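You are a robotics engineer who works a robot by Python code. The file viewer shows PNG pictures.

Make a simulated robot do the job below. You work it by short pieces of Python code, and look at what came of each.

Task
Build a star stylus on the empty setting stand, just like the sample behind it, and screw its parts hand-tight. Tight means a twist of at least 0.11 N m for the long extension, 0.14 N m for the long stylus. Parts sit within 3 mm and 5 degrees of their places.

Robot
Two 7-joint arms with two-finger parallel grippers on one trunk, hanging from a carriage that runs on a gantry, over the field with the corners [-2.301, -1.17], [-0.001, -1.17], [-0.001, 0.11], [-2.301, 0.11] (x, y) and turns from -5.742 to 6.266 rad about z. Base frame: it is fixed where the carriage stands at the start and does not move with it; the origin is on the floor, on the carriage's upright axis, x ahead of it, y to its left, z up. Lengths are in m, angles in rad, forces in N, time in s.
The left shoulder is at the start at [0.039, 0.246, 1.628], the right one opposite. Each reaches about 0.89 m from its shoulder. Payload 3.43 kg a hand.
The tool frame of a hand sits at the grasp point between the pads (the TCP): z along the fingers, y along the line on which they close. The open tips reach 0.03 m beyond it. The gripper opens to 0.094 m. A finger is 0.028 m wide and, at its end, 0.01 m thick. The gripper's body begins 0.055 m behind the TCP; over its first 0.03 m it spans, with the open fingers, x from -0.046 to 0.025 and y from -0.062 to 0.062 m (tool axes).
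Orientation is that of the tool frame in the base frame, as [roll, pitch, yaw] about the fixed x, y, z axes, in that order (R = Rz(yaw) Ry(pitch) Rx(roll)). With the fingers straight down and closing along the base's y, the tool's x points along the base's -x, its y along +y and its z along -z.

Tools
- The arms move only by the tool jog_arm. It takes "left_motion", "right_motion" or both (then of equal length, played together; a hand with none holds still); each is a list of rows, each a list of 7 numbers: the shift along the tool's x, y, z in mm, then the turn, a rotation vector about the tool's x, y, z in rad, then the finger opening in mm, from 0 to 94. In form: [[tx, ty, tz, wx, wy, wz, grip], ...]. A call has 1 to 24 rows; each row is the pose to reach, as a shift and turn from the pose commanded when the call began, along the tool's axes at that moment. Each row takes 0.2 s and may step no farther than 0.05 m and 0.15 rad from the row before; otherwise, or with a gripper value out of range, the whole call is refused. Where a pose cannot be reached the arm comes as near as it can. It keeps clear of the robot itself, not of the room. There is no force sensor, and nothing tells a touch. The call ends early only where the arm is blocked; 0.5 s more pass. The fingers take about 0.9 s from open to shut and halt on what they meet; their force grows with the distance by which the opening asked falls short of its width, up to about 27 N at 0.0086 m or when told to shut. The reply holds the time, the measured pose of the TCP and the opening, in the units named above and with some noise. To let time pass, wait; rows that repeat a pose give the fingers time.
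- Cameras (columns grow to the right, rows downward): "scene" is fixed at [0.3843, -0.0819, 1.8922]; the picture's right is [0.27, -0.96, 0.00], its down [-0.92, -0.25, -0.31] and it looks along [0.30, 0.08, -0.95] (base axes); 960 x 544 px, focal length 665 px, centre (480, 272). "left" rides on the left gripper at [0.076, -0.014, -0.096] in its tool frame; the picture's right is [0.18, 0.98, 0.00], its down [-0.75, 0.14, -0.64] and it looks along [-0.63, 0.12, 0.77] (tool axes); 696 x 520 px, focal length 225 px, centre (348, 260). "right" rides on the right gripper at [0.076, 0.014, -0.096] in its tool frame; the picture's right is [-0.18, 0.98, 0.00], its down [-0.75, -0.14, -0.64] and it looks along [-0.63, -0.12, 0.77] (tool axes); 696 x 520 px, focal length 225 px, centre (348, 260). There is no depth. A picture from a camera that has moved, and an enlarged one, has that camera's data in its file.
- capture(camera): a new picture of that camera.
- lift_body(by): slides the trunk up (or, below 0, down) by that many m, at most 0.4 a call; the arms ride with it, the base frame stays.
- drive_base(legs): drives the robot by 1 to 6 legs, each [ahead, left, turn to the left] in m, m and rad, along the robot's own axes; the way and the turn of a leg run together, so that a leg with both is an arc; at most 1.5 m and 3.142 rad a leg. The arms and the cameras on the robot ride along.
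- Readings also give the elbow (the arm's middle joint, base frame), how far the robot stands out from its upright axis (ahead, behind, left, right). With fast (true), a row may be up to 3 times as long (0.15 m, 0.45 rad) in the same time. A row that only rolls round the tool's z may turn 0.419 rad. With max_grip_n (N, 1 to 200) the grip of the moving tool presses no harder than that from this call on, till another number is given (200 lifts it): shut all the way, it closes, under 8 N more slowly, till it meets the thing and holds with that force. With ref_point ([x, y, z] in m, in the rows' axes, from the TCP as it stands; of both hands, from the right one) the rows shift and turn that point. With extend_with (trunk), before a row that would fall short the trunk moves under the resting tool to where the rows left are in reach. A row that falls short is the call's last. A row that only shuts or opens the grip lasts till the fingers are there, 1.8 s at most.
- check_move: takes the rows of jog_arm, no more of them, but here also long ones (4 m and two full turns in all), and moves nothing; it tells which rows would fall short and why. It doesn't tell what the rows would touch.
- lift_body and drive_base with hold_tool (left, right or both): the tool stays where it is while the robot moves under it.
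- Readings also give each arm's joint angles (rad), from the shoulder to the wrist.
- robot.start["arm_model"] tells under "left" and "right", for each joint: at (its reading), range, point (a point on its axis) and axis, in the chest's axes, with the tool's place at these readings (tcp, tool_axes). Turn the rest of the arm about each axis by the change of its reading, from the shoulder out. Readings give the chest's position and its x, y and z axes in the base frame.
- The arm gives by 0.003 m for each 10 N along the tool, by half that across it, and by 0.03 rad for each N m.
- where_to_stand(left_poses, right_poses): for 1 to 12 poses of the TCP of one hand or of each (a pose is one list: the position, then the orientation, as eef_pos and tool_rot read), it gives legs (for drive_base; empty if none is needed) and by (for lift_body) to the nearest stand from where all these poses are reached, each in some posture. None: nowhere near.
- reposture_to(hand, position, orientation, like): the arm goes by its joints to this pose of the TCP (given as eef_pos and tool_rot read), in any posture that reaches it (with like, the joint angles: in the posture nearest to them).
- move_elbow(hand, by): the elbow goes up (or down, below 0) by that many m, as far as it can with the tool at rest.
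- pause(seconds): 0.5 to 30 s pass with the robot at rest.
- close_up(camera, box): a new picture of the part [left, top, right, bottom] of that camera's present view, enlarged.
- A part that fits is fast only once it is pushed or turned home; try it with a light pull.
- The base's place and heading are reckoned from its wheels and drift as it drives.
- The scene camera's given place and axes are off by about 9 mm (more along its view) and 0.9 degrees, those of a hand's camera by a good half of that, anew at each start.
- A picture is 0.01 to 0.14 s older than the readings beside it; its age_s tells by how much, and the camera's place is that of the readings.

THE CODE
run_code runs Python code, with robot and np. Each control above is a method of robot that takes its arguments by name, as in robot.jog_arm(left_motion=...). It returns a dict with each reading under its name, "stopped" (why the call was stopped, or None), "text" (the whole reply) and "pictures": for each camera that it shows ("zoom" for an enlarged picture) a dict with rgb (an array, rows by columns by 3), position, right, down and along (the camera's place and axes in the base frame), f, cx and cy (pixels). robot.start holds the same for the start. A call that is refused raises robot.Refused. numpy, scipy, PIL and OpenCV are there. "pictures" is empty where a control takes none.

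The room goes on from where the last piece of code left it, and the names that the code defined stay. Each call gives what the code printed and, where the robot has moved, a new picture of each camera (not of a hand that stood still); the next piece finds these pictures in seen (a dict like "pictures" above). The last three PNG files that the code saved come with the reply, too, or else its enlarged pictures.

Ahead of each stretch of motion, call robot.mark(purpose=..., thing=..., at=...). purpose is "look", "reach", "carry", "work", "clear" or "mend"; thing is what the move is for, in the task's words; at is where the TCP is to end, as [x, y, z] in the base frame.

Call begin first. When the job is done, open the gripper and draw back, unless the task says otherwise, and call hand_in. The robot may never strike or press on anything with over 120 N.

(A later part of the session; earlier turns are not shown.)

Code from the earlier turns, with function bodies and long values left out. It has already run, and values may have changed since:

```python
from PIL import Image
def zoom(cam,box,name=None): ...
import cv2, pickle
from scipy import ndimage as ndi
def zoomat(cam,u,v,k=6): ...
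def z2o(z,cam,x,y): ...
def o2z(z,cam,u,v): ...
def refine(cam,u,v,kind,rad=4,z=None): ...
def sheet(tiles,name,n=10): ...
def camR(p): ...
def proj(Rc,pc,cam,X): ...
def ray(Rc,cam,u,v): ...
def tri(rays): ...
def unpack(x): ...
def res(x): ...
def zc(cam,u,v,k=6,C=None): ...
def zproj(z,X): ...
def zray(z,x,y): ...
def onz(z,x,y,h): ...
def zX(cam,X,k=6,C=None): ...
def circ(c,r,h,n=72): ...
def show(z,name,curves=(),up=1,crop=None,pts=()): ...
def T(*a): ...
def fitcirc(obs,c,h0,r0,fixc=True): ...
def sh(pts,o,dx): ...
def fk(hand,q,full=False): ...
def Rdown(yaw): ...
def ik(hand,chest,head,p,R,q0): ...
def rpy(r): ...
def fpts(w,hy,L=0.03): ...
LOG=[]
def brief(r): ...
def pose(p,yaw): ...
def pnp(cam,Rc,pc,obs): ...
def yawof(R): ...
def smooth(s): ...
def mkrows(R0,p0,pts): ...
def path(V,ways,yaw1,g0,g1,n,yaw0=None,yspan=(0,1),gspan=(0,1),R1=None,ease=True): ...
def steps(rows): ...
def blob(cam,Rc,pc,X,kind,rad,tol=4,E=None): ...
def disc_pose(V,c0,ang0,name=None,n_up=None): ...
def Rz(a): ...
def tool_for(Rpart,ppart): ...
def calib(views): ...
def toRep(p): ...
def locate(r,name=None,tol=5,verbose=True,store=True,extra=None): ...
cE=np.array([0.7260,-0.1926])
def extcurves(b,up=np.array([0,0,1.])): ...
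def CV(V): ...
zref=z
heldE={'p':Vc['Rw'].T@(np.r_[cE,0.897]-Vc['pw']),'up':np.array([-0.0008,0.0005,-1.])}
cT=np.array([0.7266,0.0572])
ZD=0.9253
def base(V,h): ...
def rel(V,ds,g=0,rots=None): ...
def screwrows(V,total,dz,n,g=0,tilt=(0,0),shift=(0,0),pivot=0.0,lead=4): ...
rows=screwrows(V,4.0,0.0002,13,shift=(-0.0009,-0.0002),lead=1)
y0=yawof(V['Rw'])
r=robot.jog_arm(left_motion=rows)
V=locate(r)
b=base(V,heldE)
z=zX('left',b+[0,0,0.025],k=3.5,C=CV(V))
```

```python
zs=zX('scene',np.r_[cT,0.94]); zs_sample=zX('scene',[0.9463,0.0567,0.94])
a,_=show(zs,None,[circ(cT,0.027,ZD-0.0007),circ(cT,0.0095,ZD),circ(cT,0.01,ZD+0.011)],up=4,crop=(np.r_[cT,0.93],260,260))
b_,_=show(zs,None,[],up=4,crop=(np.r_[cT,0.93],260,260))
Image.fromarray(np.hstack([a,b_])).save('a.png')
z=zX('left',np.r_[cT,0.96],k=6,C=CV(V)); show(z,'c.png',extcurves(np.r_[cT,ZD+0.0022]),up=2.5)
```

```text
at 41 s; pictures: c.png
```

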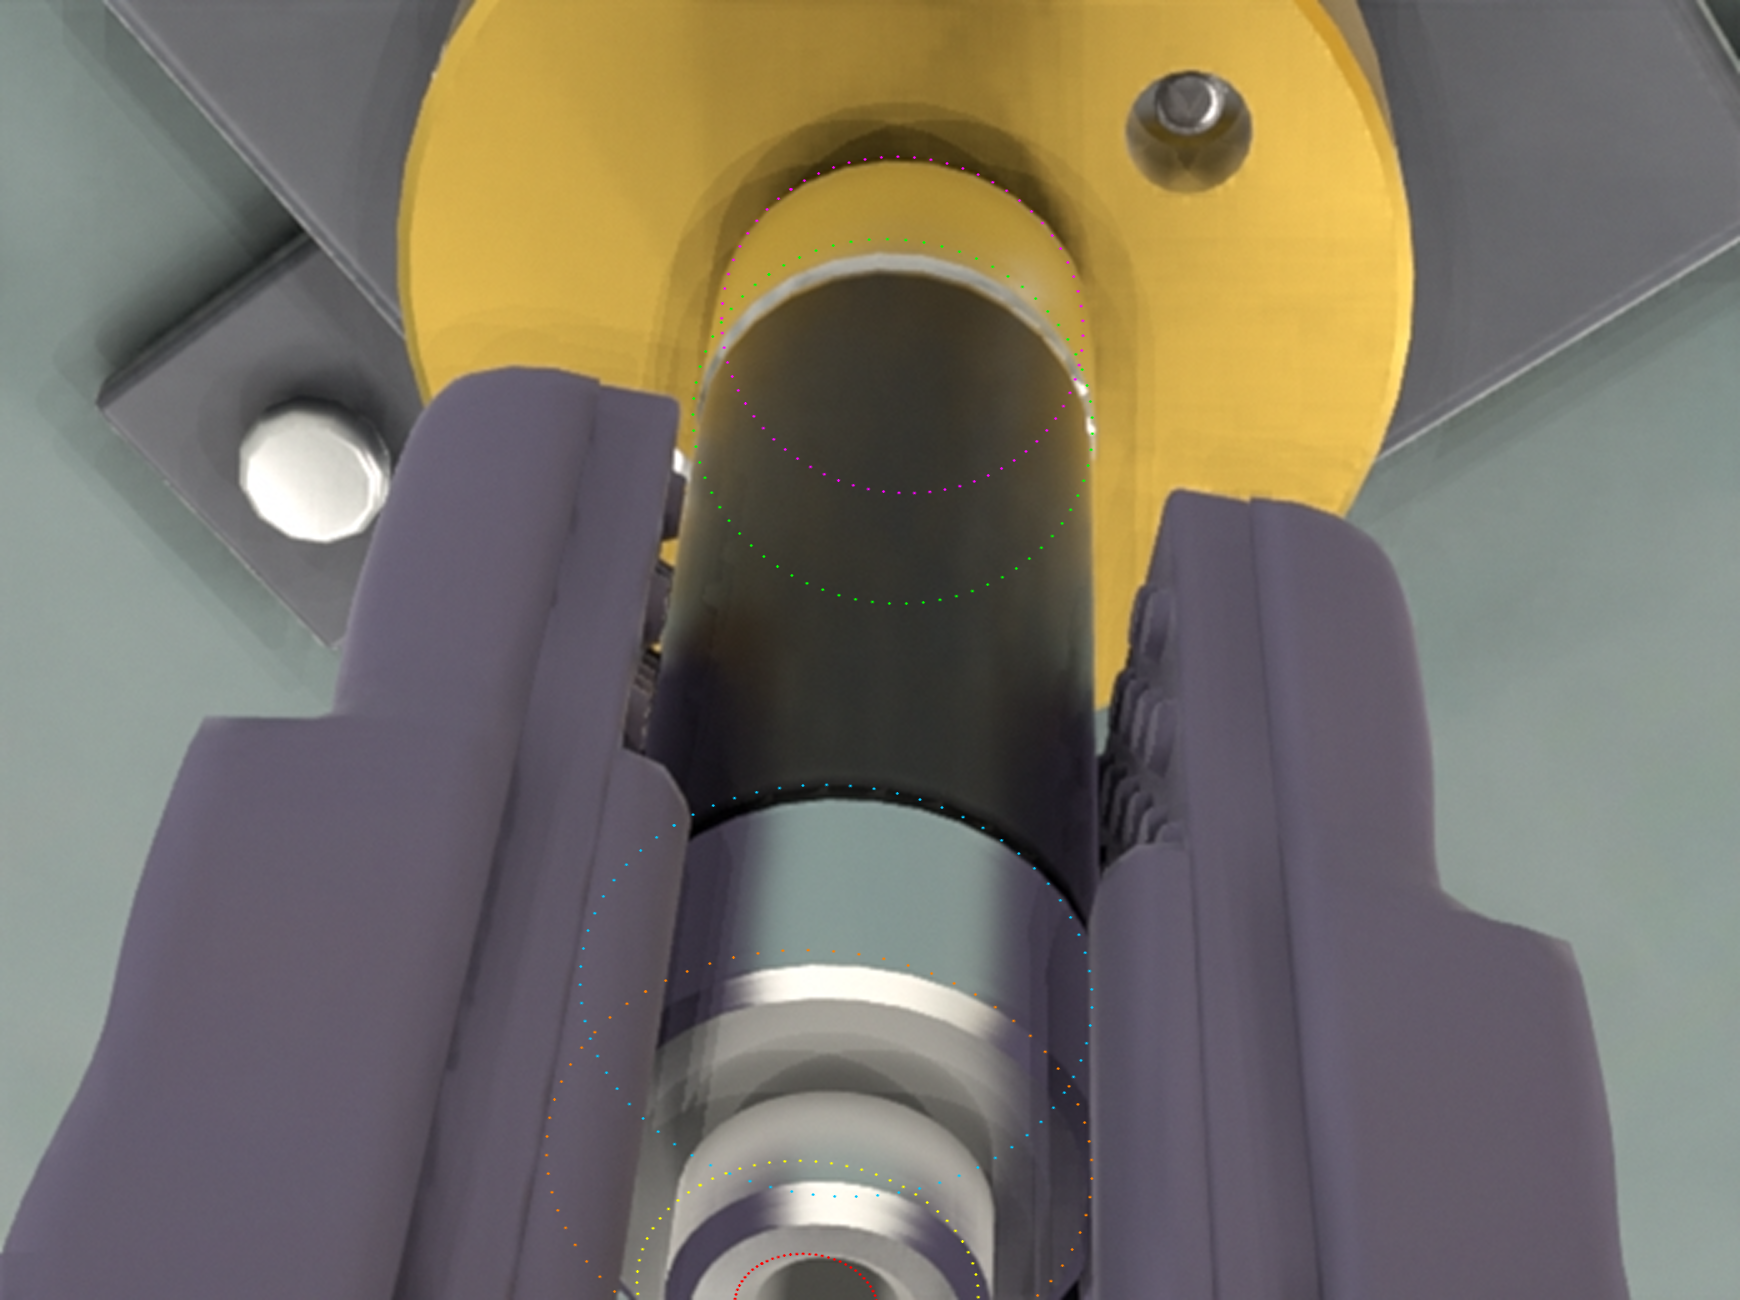

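View /workdir/runs/start0/a.png

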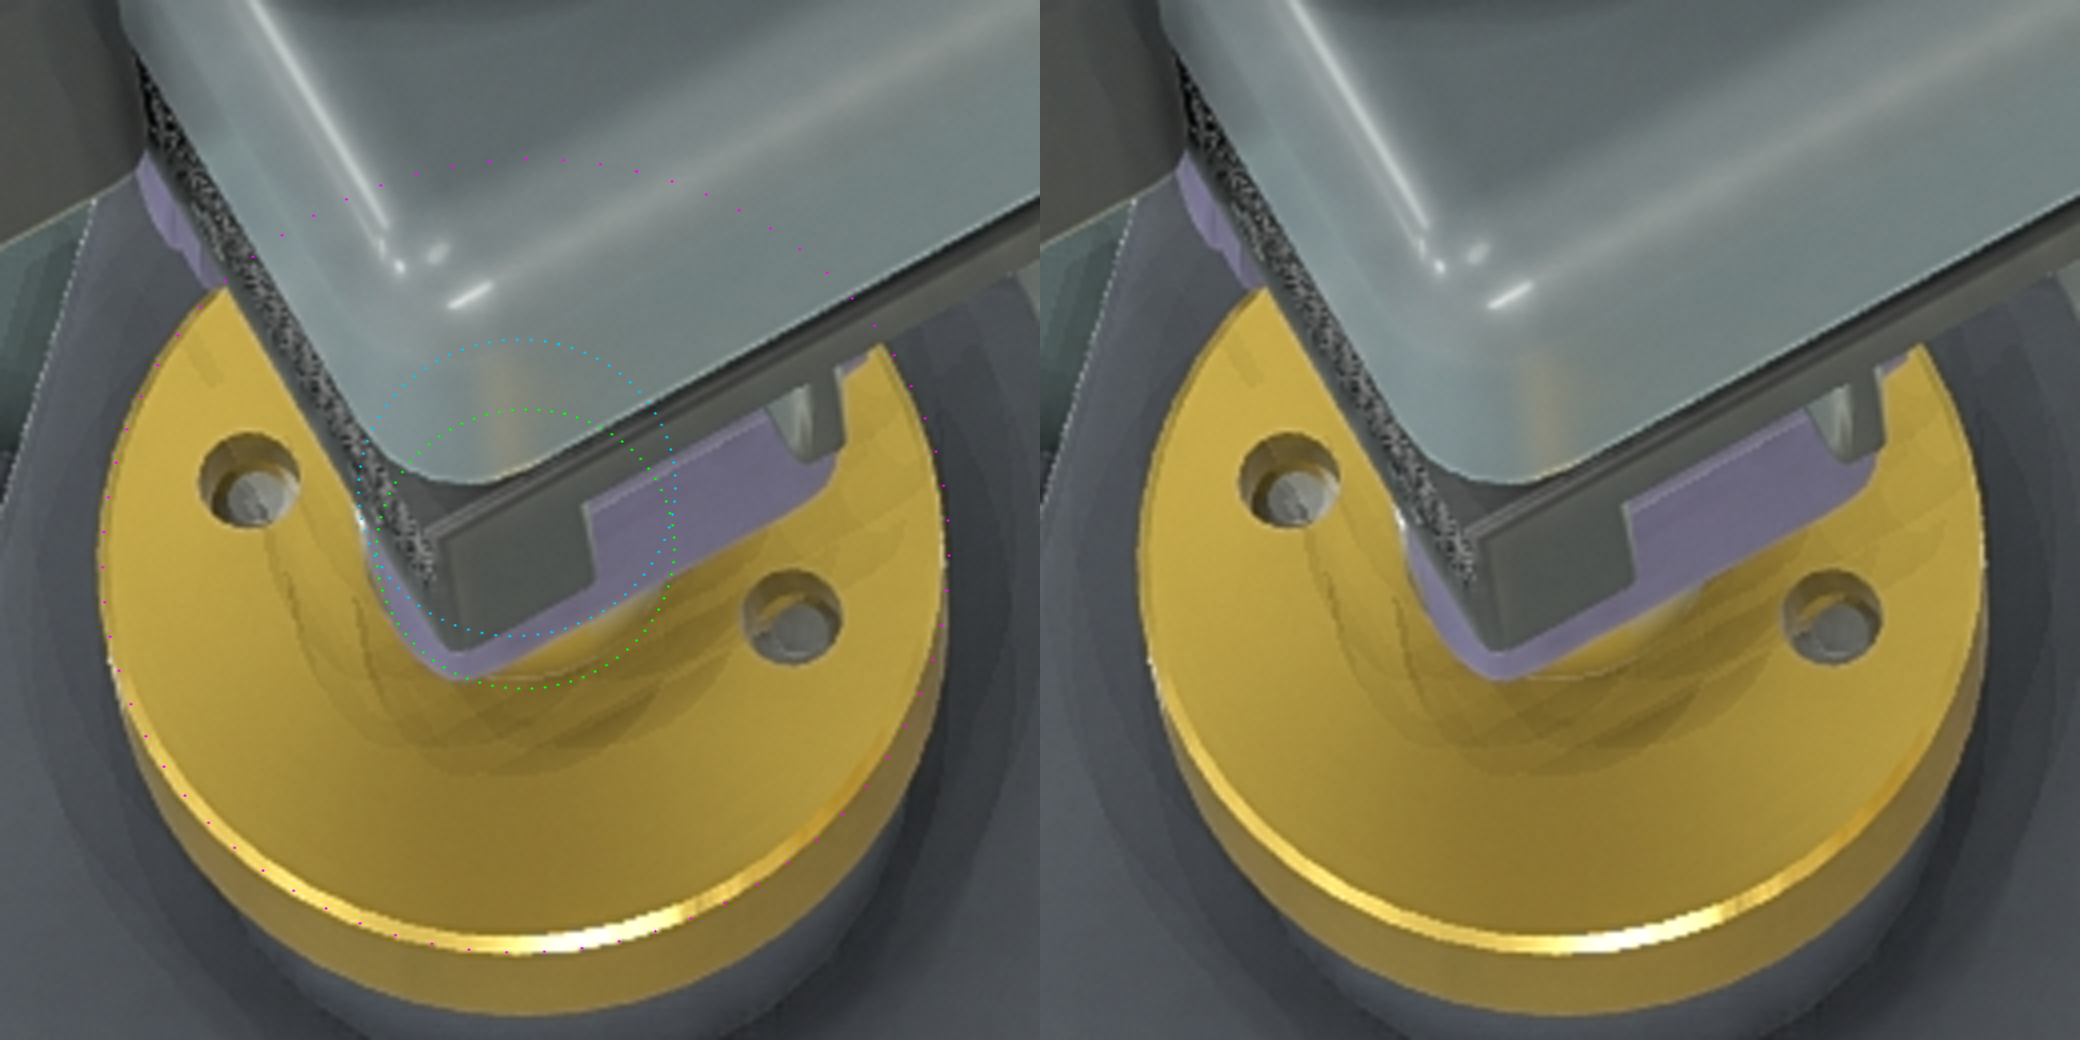

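```python
def edge_h(z,c,r,h0,span=0.004,sign=1,angs=(-0.25,-0.12,0,0.12,0.25)):
    """height of the strongest brightness step on the near side of an upright cylinder"""
    g=cv2.GaussianBlur(z['rgb'].astype(np.float32).mean(2),(0,0),1.0); a0=np.arctan2(*(z['p'][:2]-c)[::-1]); hs=np.arange(h0-span,h0+span,0.00002); out=[]
    for da in angs:
        X=np.c_[np.full(len(hs),c[0]+r*np.cos(a0+da)),np.full(len(hs),c[1]+r*np.sin(a0+da)),hs]; q=zproj(z,X)-0.5
        v=ndi.map_coordinates(g,[q[:,1],q[:,0]],order=3,mode='nearest'); d=sign*np.gradient(ndi.gaussian_filter1d(v,4)); out.append(hs[np.argmax(d)])
    return np.median(out)
HC=edge_h(zref,cE,0.01,0.956)-0.897; print('collar edge above base',HC)
def extgap(V,g0=0.001):
    z=zX('left',np.r_[cT,0.985],k=6,C=CV(V)); return edge_h(z,cT,0.01,ZD+HC+g0)-HC-ZD
def rewind(V,total,gopen,shift=(0,0,0),n=None,close=True):
    t=list(map(float,V['Rw'].T@np.array(shift)*1000)); n=n or int(np.ceil(total/0.41))+1
    rows=[[0,0,0,0,0,0,gopen],t+[0,0,-0.14,gopen]]
    st=np.ones(n-1); st[-1]=0.6; st=st/st.sum()*(total-0.14)
    assert st.max()<0.418
    for a in np.cumsum(st): rows.append(t+[0,0,float(-0.14-a),gopen])
    return rows
rows=rewind(V,6.9,34,shift=(0.0004,0,0.0005)); print(len(rows),robot.check_move(left_motion=rows)['text'])
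r=robot.jog_arm(left_motion=rows); brief(r)
V=locate(r); print('tcp off',V['pw'][:2]-cT,'gap',extgap(V,0.002))
g=extgap(V,0.002); z=zX('left',np.r_[cT,0.965],k=4,C=CV(V)); show(z,'c.png',extcurves(np.r_[cT,ZD+g]),up=2)
```

```text
collar edge above base 0.05894000000000388
19 every row is in reach
stopped None t 45.3 pos [0.7233, 0.0612, 0.9935] rot [-3.141, 0.002, -0.191] grip 0.0341 
 q [0.391, 0.248, 0.543, 1.105, 0.73, -1.566, 2.464] chest [-0.001, -0.0007, 1.5068] base [-0.0015, -0.0032, -0.836]
resid {'longBall': [0.05, 0.03], 'rkBoltL': [-0.04, -0.12], 'stBoltL': [0.04, -0.05], 'stBoltR': [-0.08, 0.02], 'starN': [0.03, 0.04], 'twoA': [0.01, 0.03], 'twoB': [-0.07, -0.04]}
tcp in W [0.7258 0.0576 0.9946] yaw 2.9507 tilt [0.0009 0.0013] vs reading [-0.0021  0.0007  0.0021  0.0007 -0.0009  0.0002] sd [0.0004 0.0008 0.0002 0.0001 0.0001 0.    ]
tcp off [-0.0008  0.0004] gap 0.0029800000000049787
at 45 s; pictures: scene, left, c.png
```

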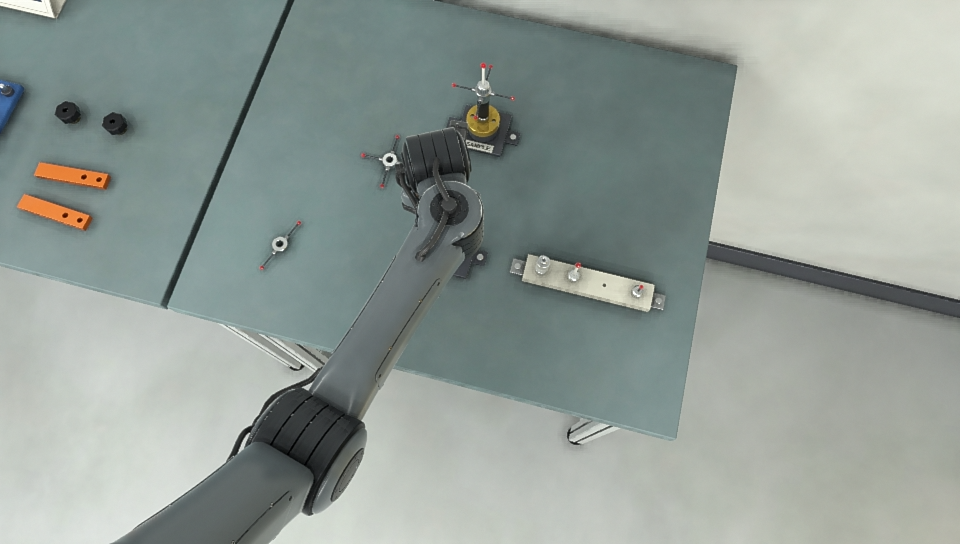

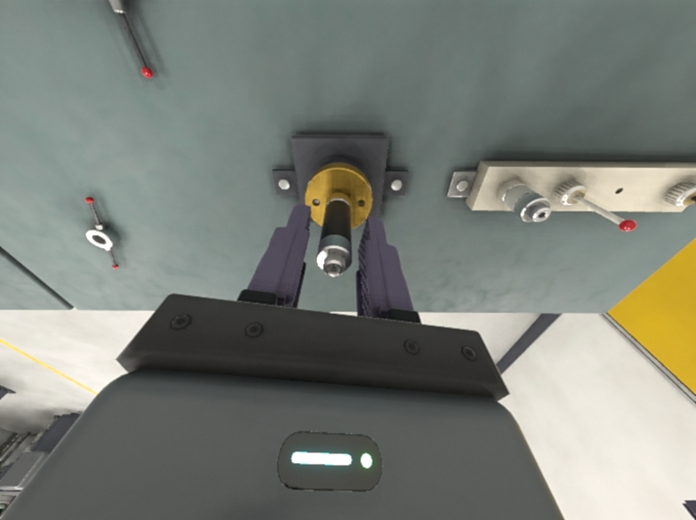

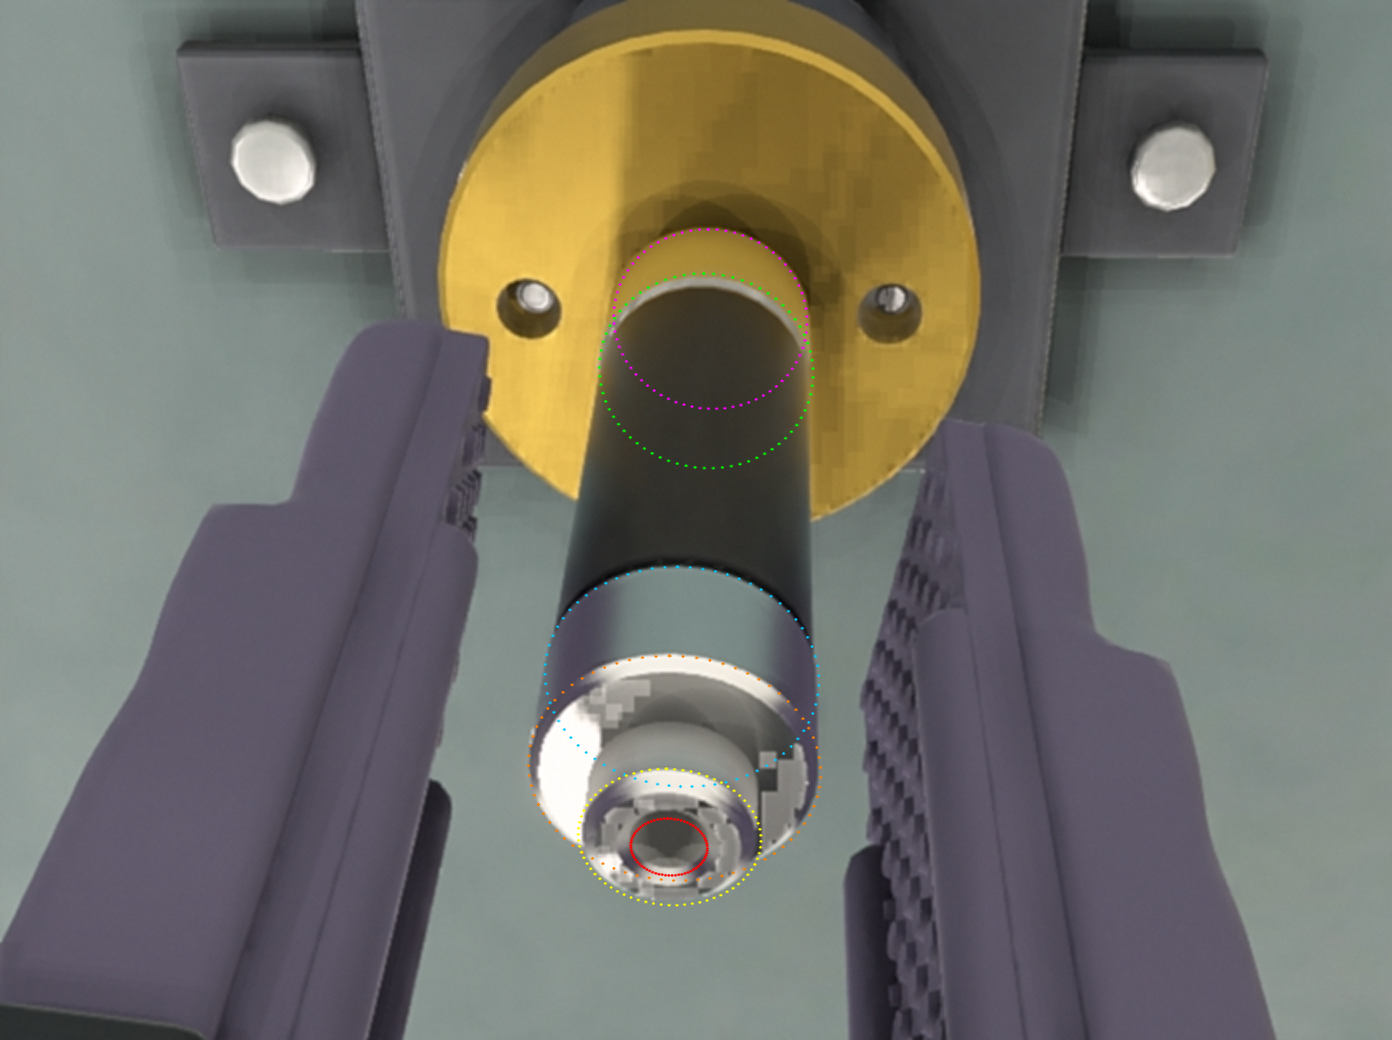

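```python
def discfit(V):
    z=zX('left',np.r_[cT,ZD],k=6,C=CV(V)); im=z['rgb'].astype(np.float32); g=cv2.GaussianBlur(im[...,0]-im[...,2],(0,0),1.0)
    a0=np.arctan2(*(z['p'][:2]-cT)[::-1]); out=[]
    for da in np.r_[np.arange(-2.0,-1.35,0.1),np.arange(1.4,2.05,0.1)]:
        rs=np.arange(0.0255,0.0285,0.00002); X=np.c_[cT[0]+rs*np.cos(a0+da),cT[1]+rs*np.sin(a0+da),np.full(len(rs),ZD-0.0007)]; q=zproj(z,X)-0.5
        v=ndi.map_coordinates(g,[q[:,1],q[:,0]],order=3,mode='nearest'); out.append((round(da,1),round(1000*rs[np.argmin(np.gradient(ndi.gaussian_filter1d(v,4)))],2)))
    return out
def gaps(V,g0=0.0015):
    z=zX('left',np.r_[cT,0.96],k=5,C=CV(V))
    return np.round(1000*np.array([edge_h(z,cT,0.01,ZD+HC+g0)-HC-ZD, edge_h(z,cT,0.0097,ZD+HL+g0,sign=-1)-HL-ZD]),2)
HL=edge_h(zref,cE,0.0097,0.9095,sign=-1)-0.897; print(HL)
print('before',gaps(V)); zA=zX('left',np.r_[cT,0.96],k=5,C=CV(V)); VA=V
t=list(map(float,V['Rw'].T@np.array([0.0006,-0.0003,0])*1000))
r=robot.jog_arm(left_motion=[t+[0,0,0,34],t+[0,0,0,0]],max_grip_n=27); brief(r)
V=locate(r); print('gripped',gaps(V),'tcp',V['pw']-np.r_[cT,0])
rows=screwrows(V,3.1,0.003,11,lead=3); y0=yawof(V['Rw'])
r=robot.jog_arm(left_motion=rows); brief(r)
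V=locate(r); print('gap',gaps(V),'tcp',V['pw']-np.r_[cT,0],'turned',(y0-yawof(V['Rw']))%(2*np.pi))
g=gaps(V)[0]/1000; z=zX('left',np.r_[cT,0.965],k=4,C=CV(V)); show(z,'c.png',extcurves(np.r_[cT,ZD+g])+[circ(cT,0.027,ZD-0.0007)],up=2)
```

```text
0.013340000000004792
before [2.98 2.66]
stopped None t 46.1 pos [0.7243, 0.06, 0.9941] rot [-3.139, 0.002, -0.192] grip 0.0187 
 q [0.391, 0.248, 0.543, 1.105, 0.73, -1.566, 2.464] chest [-0.0008, -0.0007, 1.5068] base [-0.0015, -0.0032, -0.836]
resid {'longBall': [0.06, 0.06], 'rkBoltL': [-0.07, -0.07], 'stBoltL': [0.05, -0.05], 'stBoltR': [-0.08, -0.04], 'starN': [0.04, 0.04], 'twoA': [0.02, 0.06], 'twoB': [-0.09, -0.04]}
tcp in W [0.7263 0.0574 0.9949] yaw 2.9482 tilt [0.0017 0.001 ] vs reading [-0.0033  0.0008  0.0007  0.0002  0.0001 -0.0001] sd [0.0004 0.0008 0.0002 0.0001 0.0001 0.0001]
gripped [3.   2.64] tcp [-0.0003  0.0002  0.9949]
stopped None t 48.7 pos [0.7244, 0.0595, 0.9937] rot [-3.14, -0.005, 2.99] grip 0.0187 
 q [0.337, 0.326, 0.733, 1.094, -0.756, -1.564, 0.649] chest [-0.0006, -0.0006, 1.5066] base [-0.0015, -0.0032, -0.836]
resid {'longBall': [-0.01, -0.01], 'rkBoltL': [0.03, -0.02], 'stBoltL': [-0.03, -0.01], 'stBoltR': [-0.03, 0.06], 'starF': [0.03, -0.03], 'starL': [0.04, 0.01], 'starN': [0.02, -0.04], 'starR': [0.02, 0.05], 'twoA': [-0.03, -0.0]}
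tcp in W [0.7272 0.0569 0.9946] yaw -0.1486 tilt [0.0002 0.003 ] vs reading [-0.001  -0.0009  0.005   0.001   0.0001 -0.    ] sd [0.0003 0.0007 0.0003 0.0001 0.0001 0.    ]
gap [3.18 2.66] tcp [ 0.0006 -0.0003  0.9946] turned 3.096833472125332
at 49 s; pictures: scene, left, c.png
```

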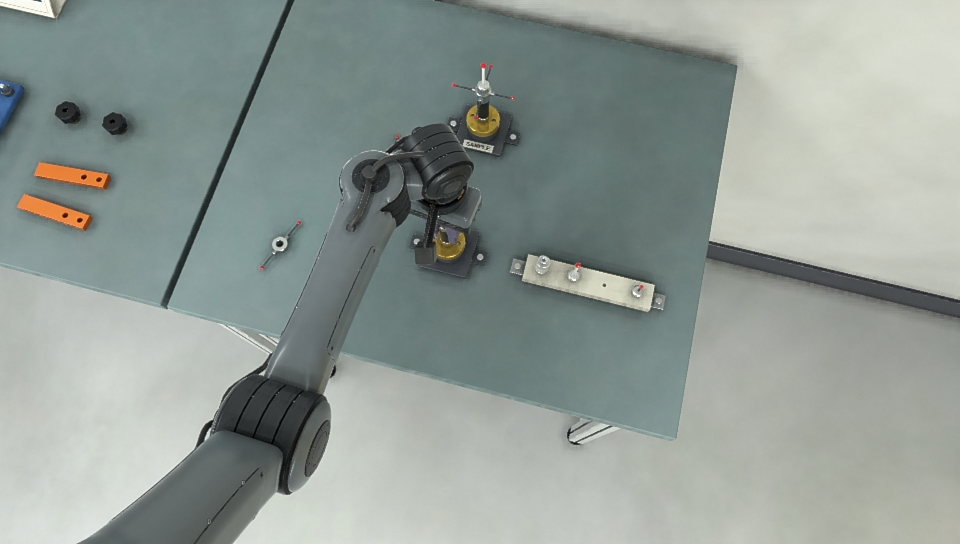

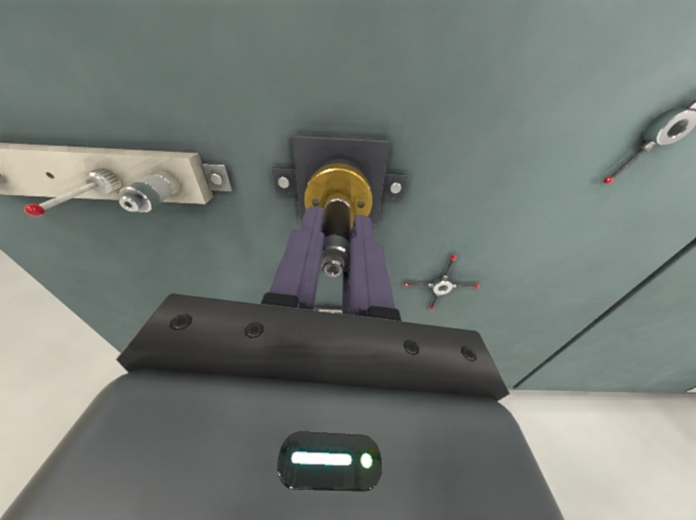

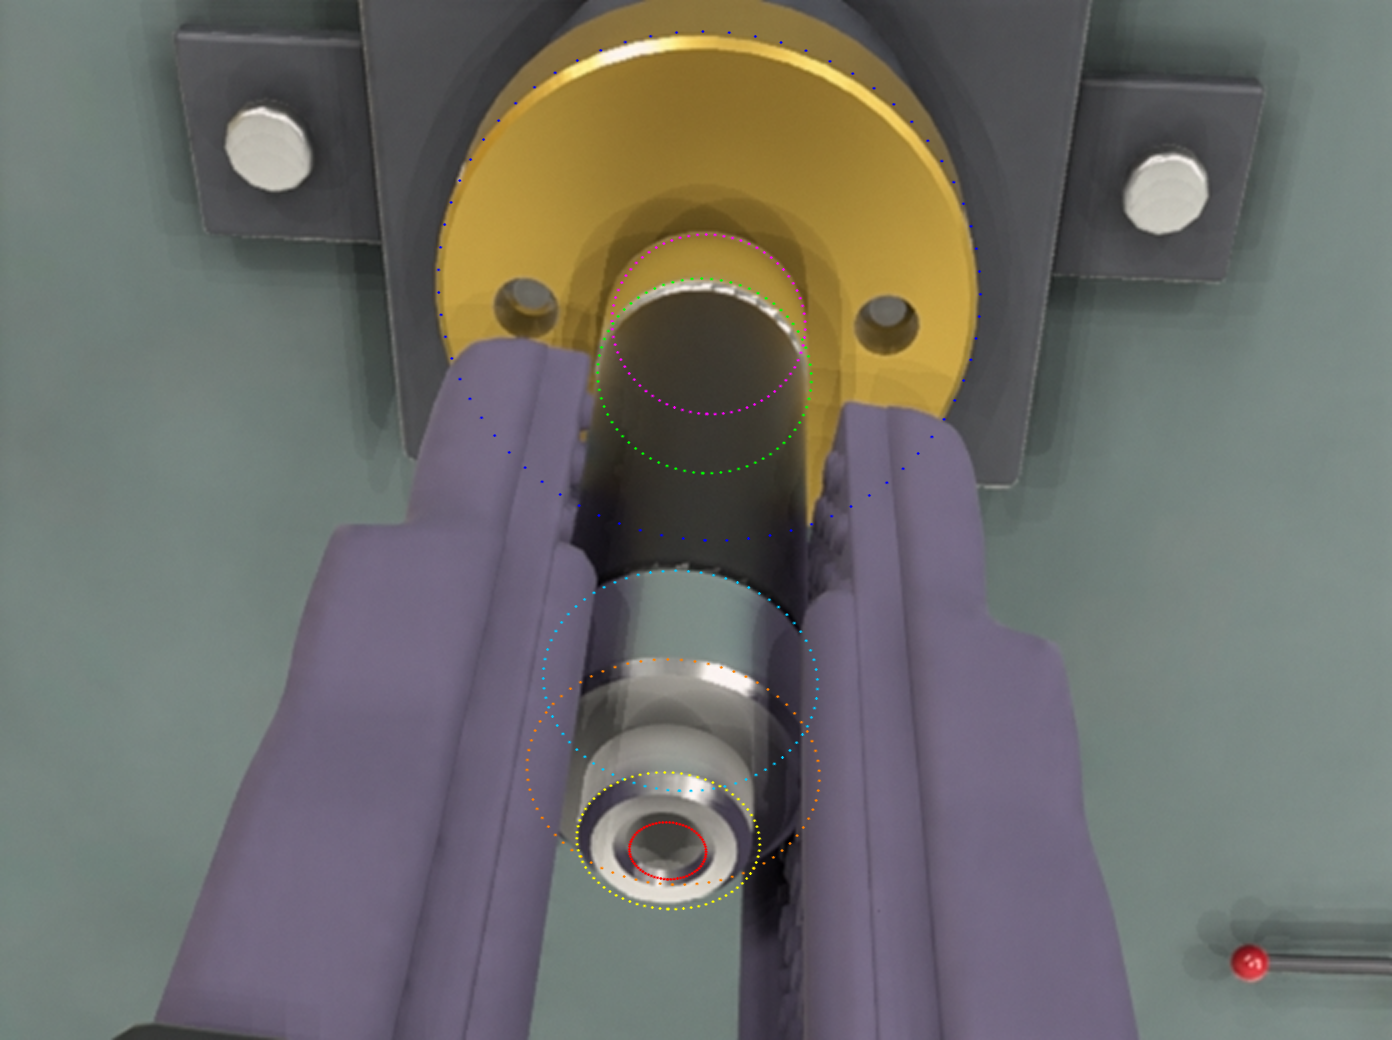

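```python
rows=screwrows(V,3.18,0.0003,10,lead=1); y0=yawof(V['Rw'])
r=robot.jog_arm(left_motion=rows); brief(r)
V=locate(r); print('gap',gaps(V),'tcp',V['pw']-np.r_[cT,0],'turned',(y0-yawof(V['Rw']))%(2*np.pi))
g=gaps(V)[0]/1000; z=zX('left',np.r_[cT,0.965],k=4,C=CV(V)); show(z,'c.png',extcurves(np.r_[cT,ZD+g])+[circ(cT,0.027,ZD-0.0007)],up=2)
zs=zX('scene',np.r_[cT,0.94]); show(zs,'a.png',[circ(cT,0.027,ZD-0.0007),circ(cT,0.0095,ZD),circ(cT,0.01,ZD+0.011)],up=4,crop=(np.r_[cT,0.93],260,260))
```

```text
stopped None t 51.0 pos [0.7251, 0.0603, 0.9926] rot [3.139, 0.0, -0.188] grip 0.0187 
 q [0.428, 0.763, -0.016, 0.834, -1.353, -0.86, -1.569] chest [-0.0007, -0.0009, 1.507] base [-0.0015, -0.0032, -0.836]
resid {'longBall': [0.05, 0.07], 'rkBoltL': [-0.03, -0.14], 'stBoltL': [0.04, -0.03], 'stBoltR': [-0.11, -0.05], 'starN': [0.04, 0.04], 'twoA': [0.02, 0.07], 'twoB': [-0.1, -0.03]}
tcp in W [0.7266 0.0568 0.994 ] yaw 2.9565 tilt [-0.0019  0.0001] vs reading [-0.0015  0.0009  0.005  -0.0003 -0.0008  0.0005] sd [0.0004 0.0008 0.0002 0.0001 0.0001 0.0001]
gap [1.66 0.88] tcp [ 0.     -0.0004  0.994 ] turned 3.1780577628223345
at 51 s; pictures: scene, left, c.png, a.png
```

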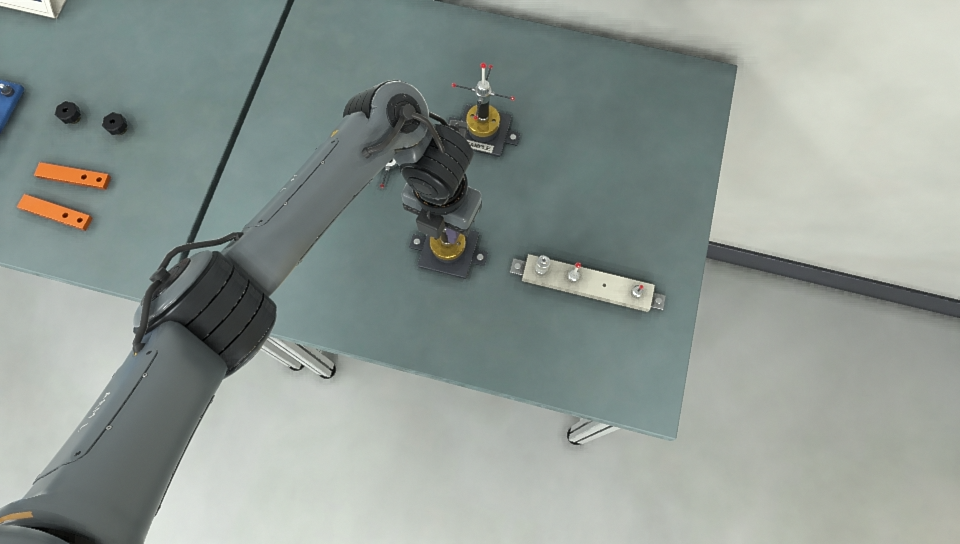

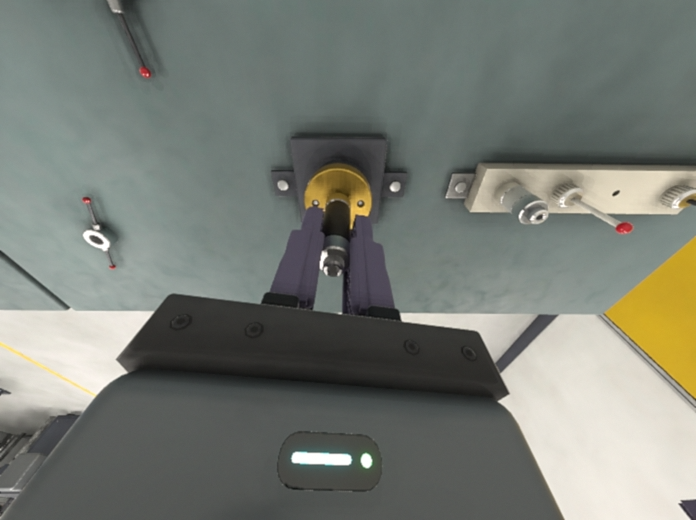

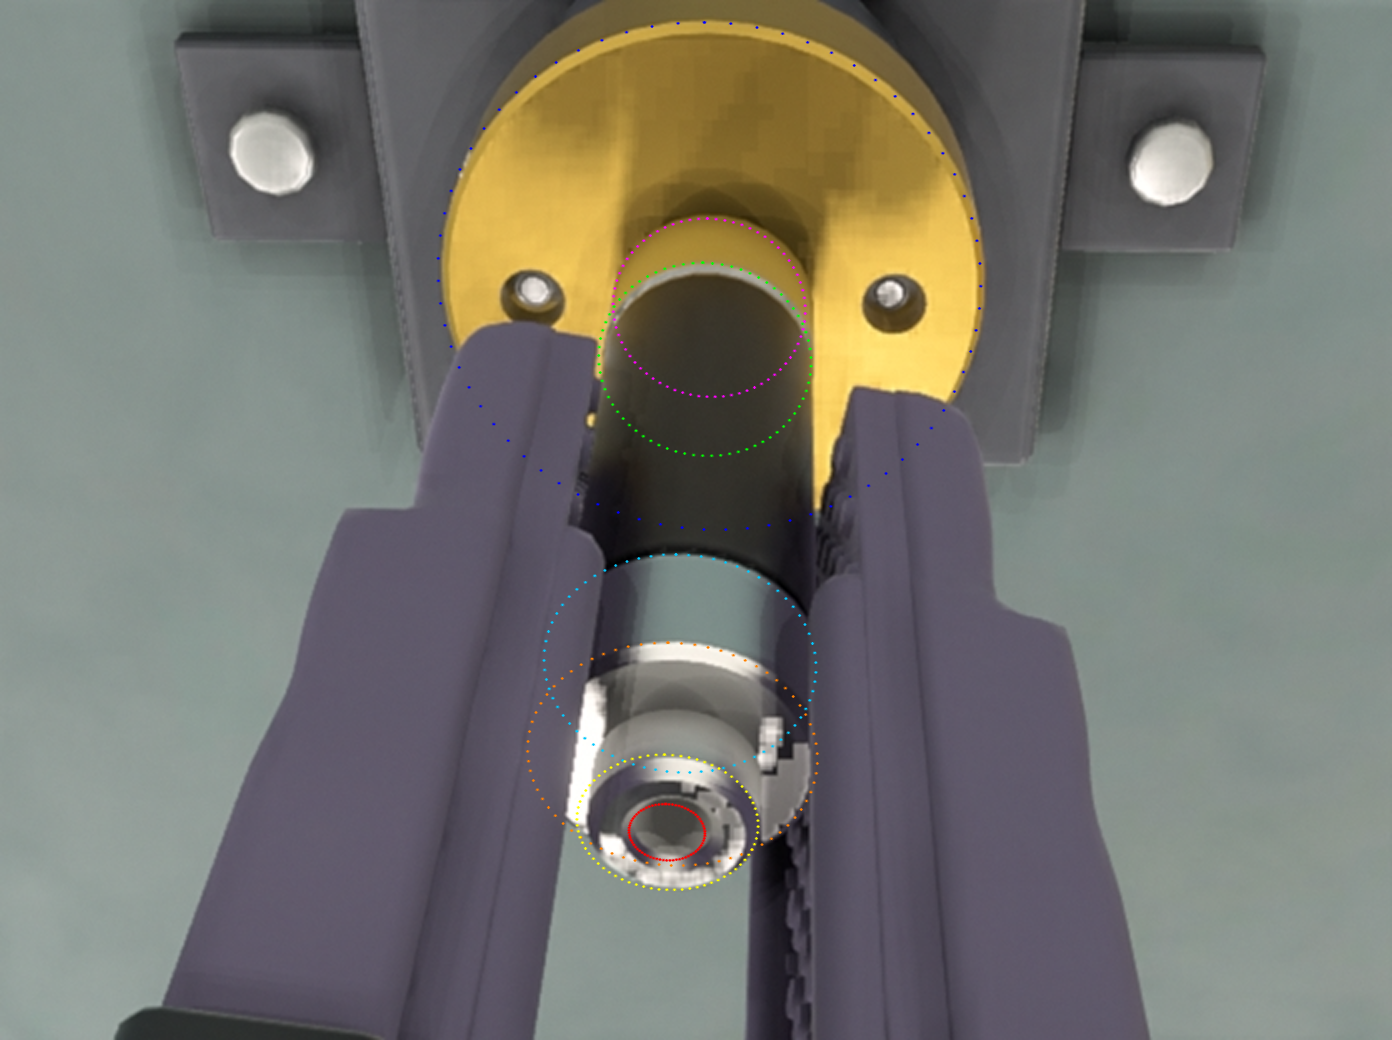

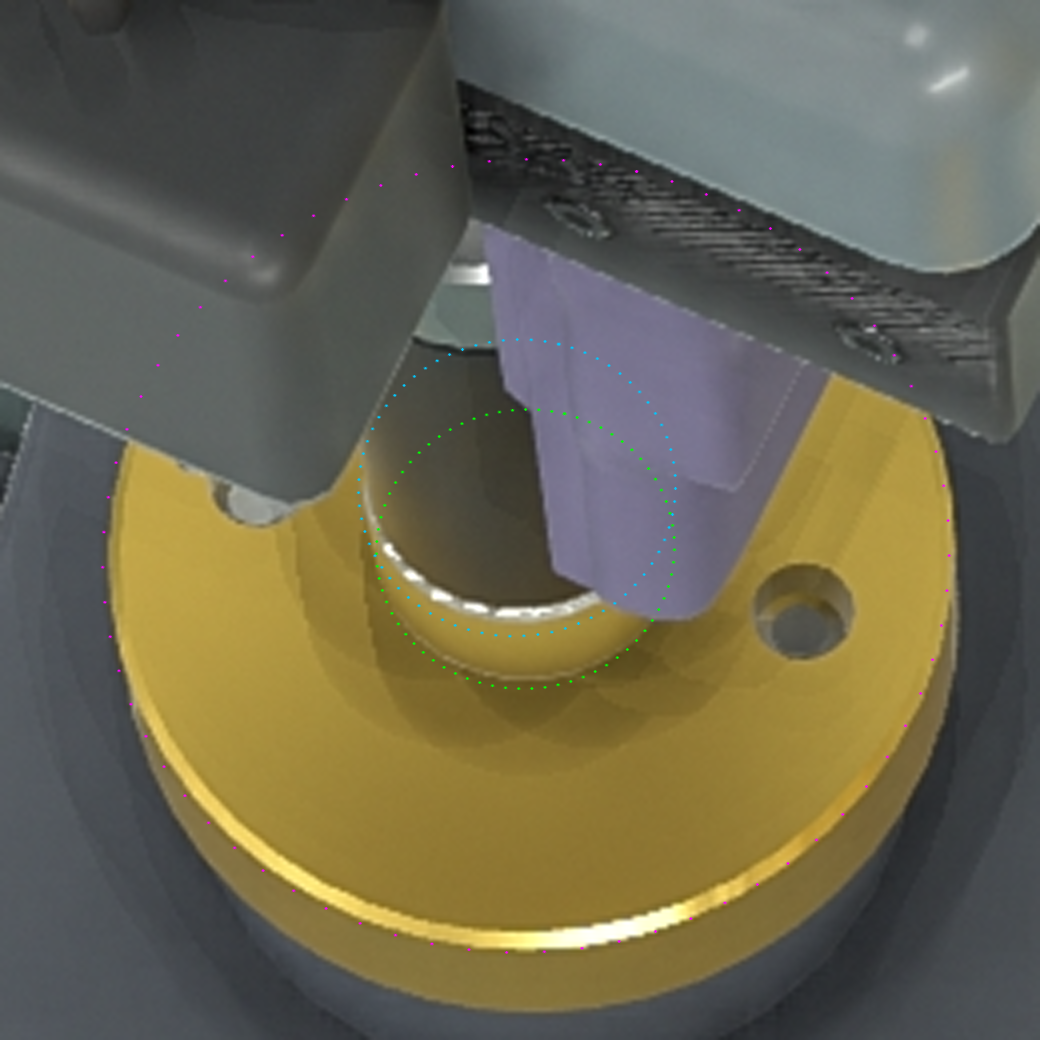

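```python
rows=rewind(V,6.7,34,shift=(0,0.0001,0.0018)); rows.append(rows[-1][:6]+[0]); print(len(rows),robot.check_move(left_motion=rows)['text'])
r=robot.jog_arm(left_motion=rows,max_grip_n=22); brief(r)
V=locate(r); print('gap',gaps(V),'tcp',V['pw']-np.r_[cT,0]); z0=V['pw'][2]
for tot in (7.2,7.6):
    rows=screwrows(V,tot,0.0015,21,lead=2); print(tot,robot.check_move(left_motion=rows)['text'])
```

```text
20 every row is in reach
stopped None t 56.7 pos [0.7255, 0.0596, 0.9924] rot [-3.137, -0.001, 0.23] grip 0.0195 
 q [0.457, 0.244, 0.546, 1.021, 0.958, -1.511, 2.656] chest [-0.0005, -0.0012, 1.5076] base [-0.0015, -0.0032, -0.836]
resid {'longBall': [-0.01, 0.05], 'rkBoltL': [0.01, -0.09], 'shortBall': [0.02, 0.0], 'stBoltL': [0.05, 0.03], 'stBoltR': [-0.09, -0.02]}
tcp in W [0.7268 0.0568 0.9934] yaw -2.9131 tilt [ 0.005  -0.0014] vs reading [-0.0017 -0.0002  0.0005 -0.0005 -0.0001  0.0001] sd [0.0008 0.0011 0.0004 0.0001 0.0001 0.0002]
gap [1.8 1.1] tcp [ 0.0002 -0.0004  0.9934]
7.2 every row is in reach
7.6 every row is in reach
at 57 s; pictures: scene, left, 860_zoom.png, 861_zoom.png, 862_zoom.png
```

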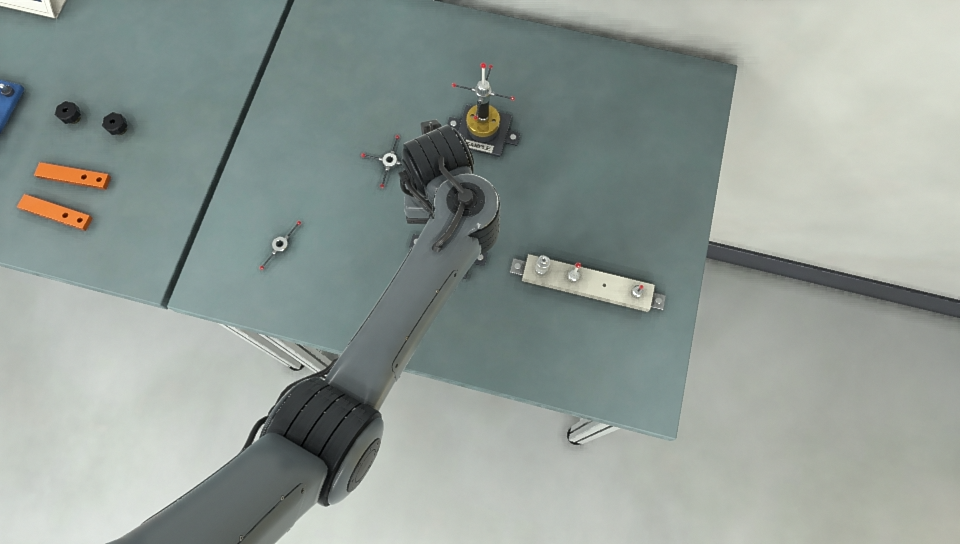

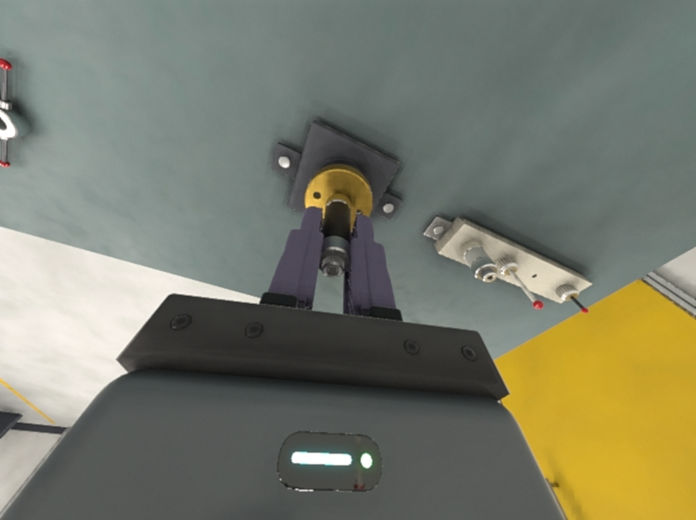

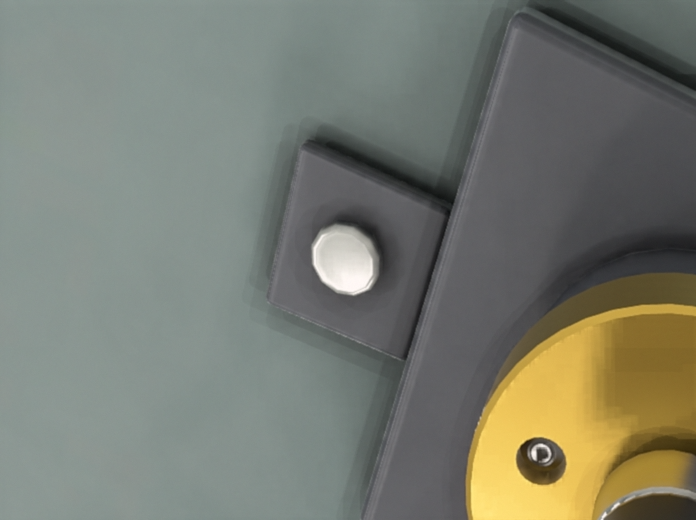

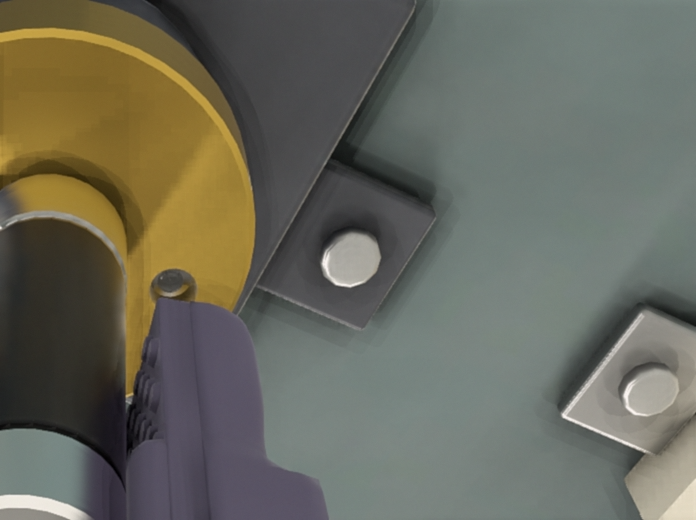

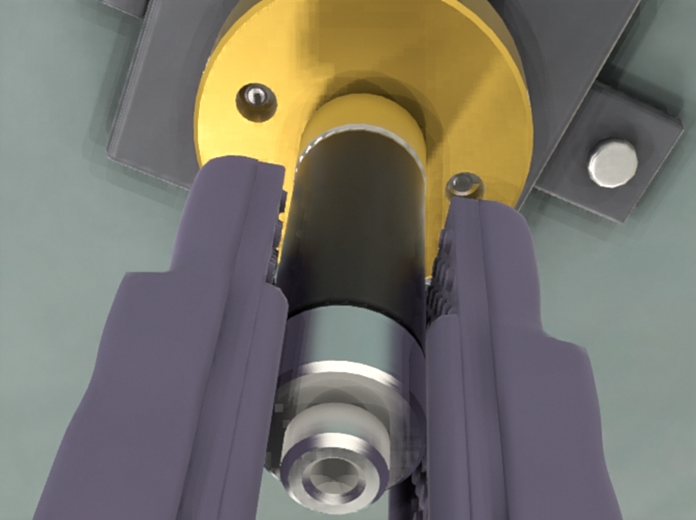

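```python
def wrap(a): return (a+np.pi)%(2*np.pi)-np.pi
def report(V,y0,tot,z0):
    print('gap',gaps(V,0.0005),'tcp',V['pw']-np.r_[cT,0],'sank',round((z0-V['pw'][2])*1000,2),'lag',round(wrap(yawof(V['Rw'])-(y0-tot)),4))
    g=gaps(V,0.0005)[0]/1000; z=zX('left',np.r_[cT,0.965],k=4,C=CV(V)); show(z,'c.png',extcurves(np.r_[cT,ZD])+[circ(cT,0.027,ZD-0.0007)],up=2)
    zs=zX('scene',np.r_[cT,0.94]); show(zs,'a.png',[circ(cT,0.027,ZD-0.0007),circ(cT,0.0095,ZD),circ(cT,0.0098,ZD+0.0122)],up=4,crop=(np.r_[cT,0.93],260,260))
y0=yawof(V['Rw']); rows=screwrows(V,7.6,0.0015,21,lead=2)
r=robot.jog_arm(left_motion=rows); brief(r)
V=locate(r); report(V,y0,7.6,z0)
```

```text
stopped None t 61.4 pos [0.7246, 0.0605, 0.9903] rot [3.141, 0.003, -1.089] grip 0.0195 
 q [0.468, 0.82, -0.195, 0.833, -1.337, -0.724, -2.395] chest [-0.0003, -0.0001, 1.507] base [-0.0016, -0.0032, -0.836]
resid {'rkBoltL': [0.02, -0.07], 'smBoltL': [0.04, -0.02], 'stBoltR': [-0.09, 0.09], 'starF': [-0.1, -0.08], 'starL': [0.07, 0.01], 'starN': [0.02, 0.04], 'starR': [0.01, 0.05]}
tcp in W [0.7265 0.057  0.9921] yaw 2.0511 tilt [0.004 0.002] vs reading [-0.0004  0.0013  0.0006  0.0001 -0.0008  0.0009] sd [0.0008 0.0008 0.0003 0.0001 0.0001 0.0001]
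gap [0.52 0.22] tcp [-0.0001 -0.0002  0.9921] sank 1.32 lag -0.0021
at 61 s; pictures: scene, left, c.png, a.png
```

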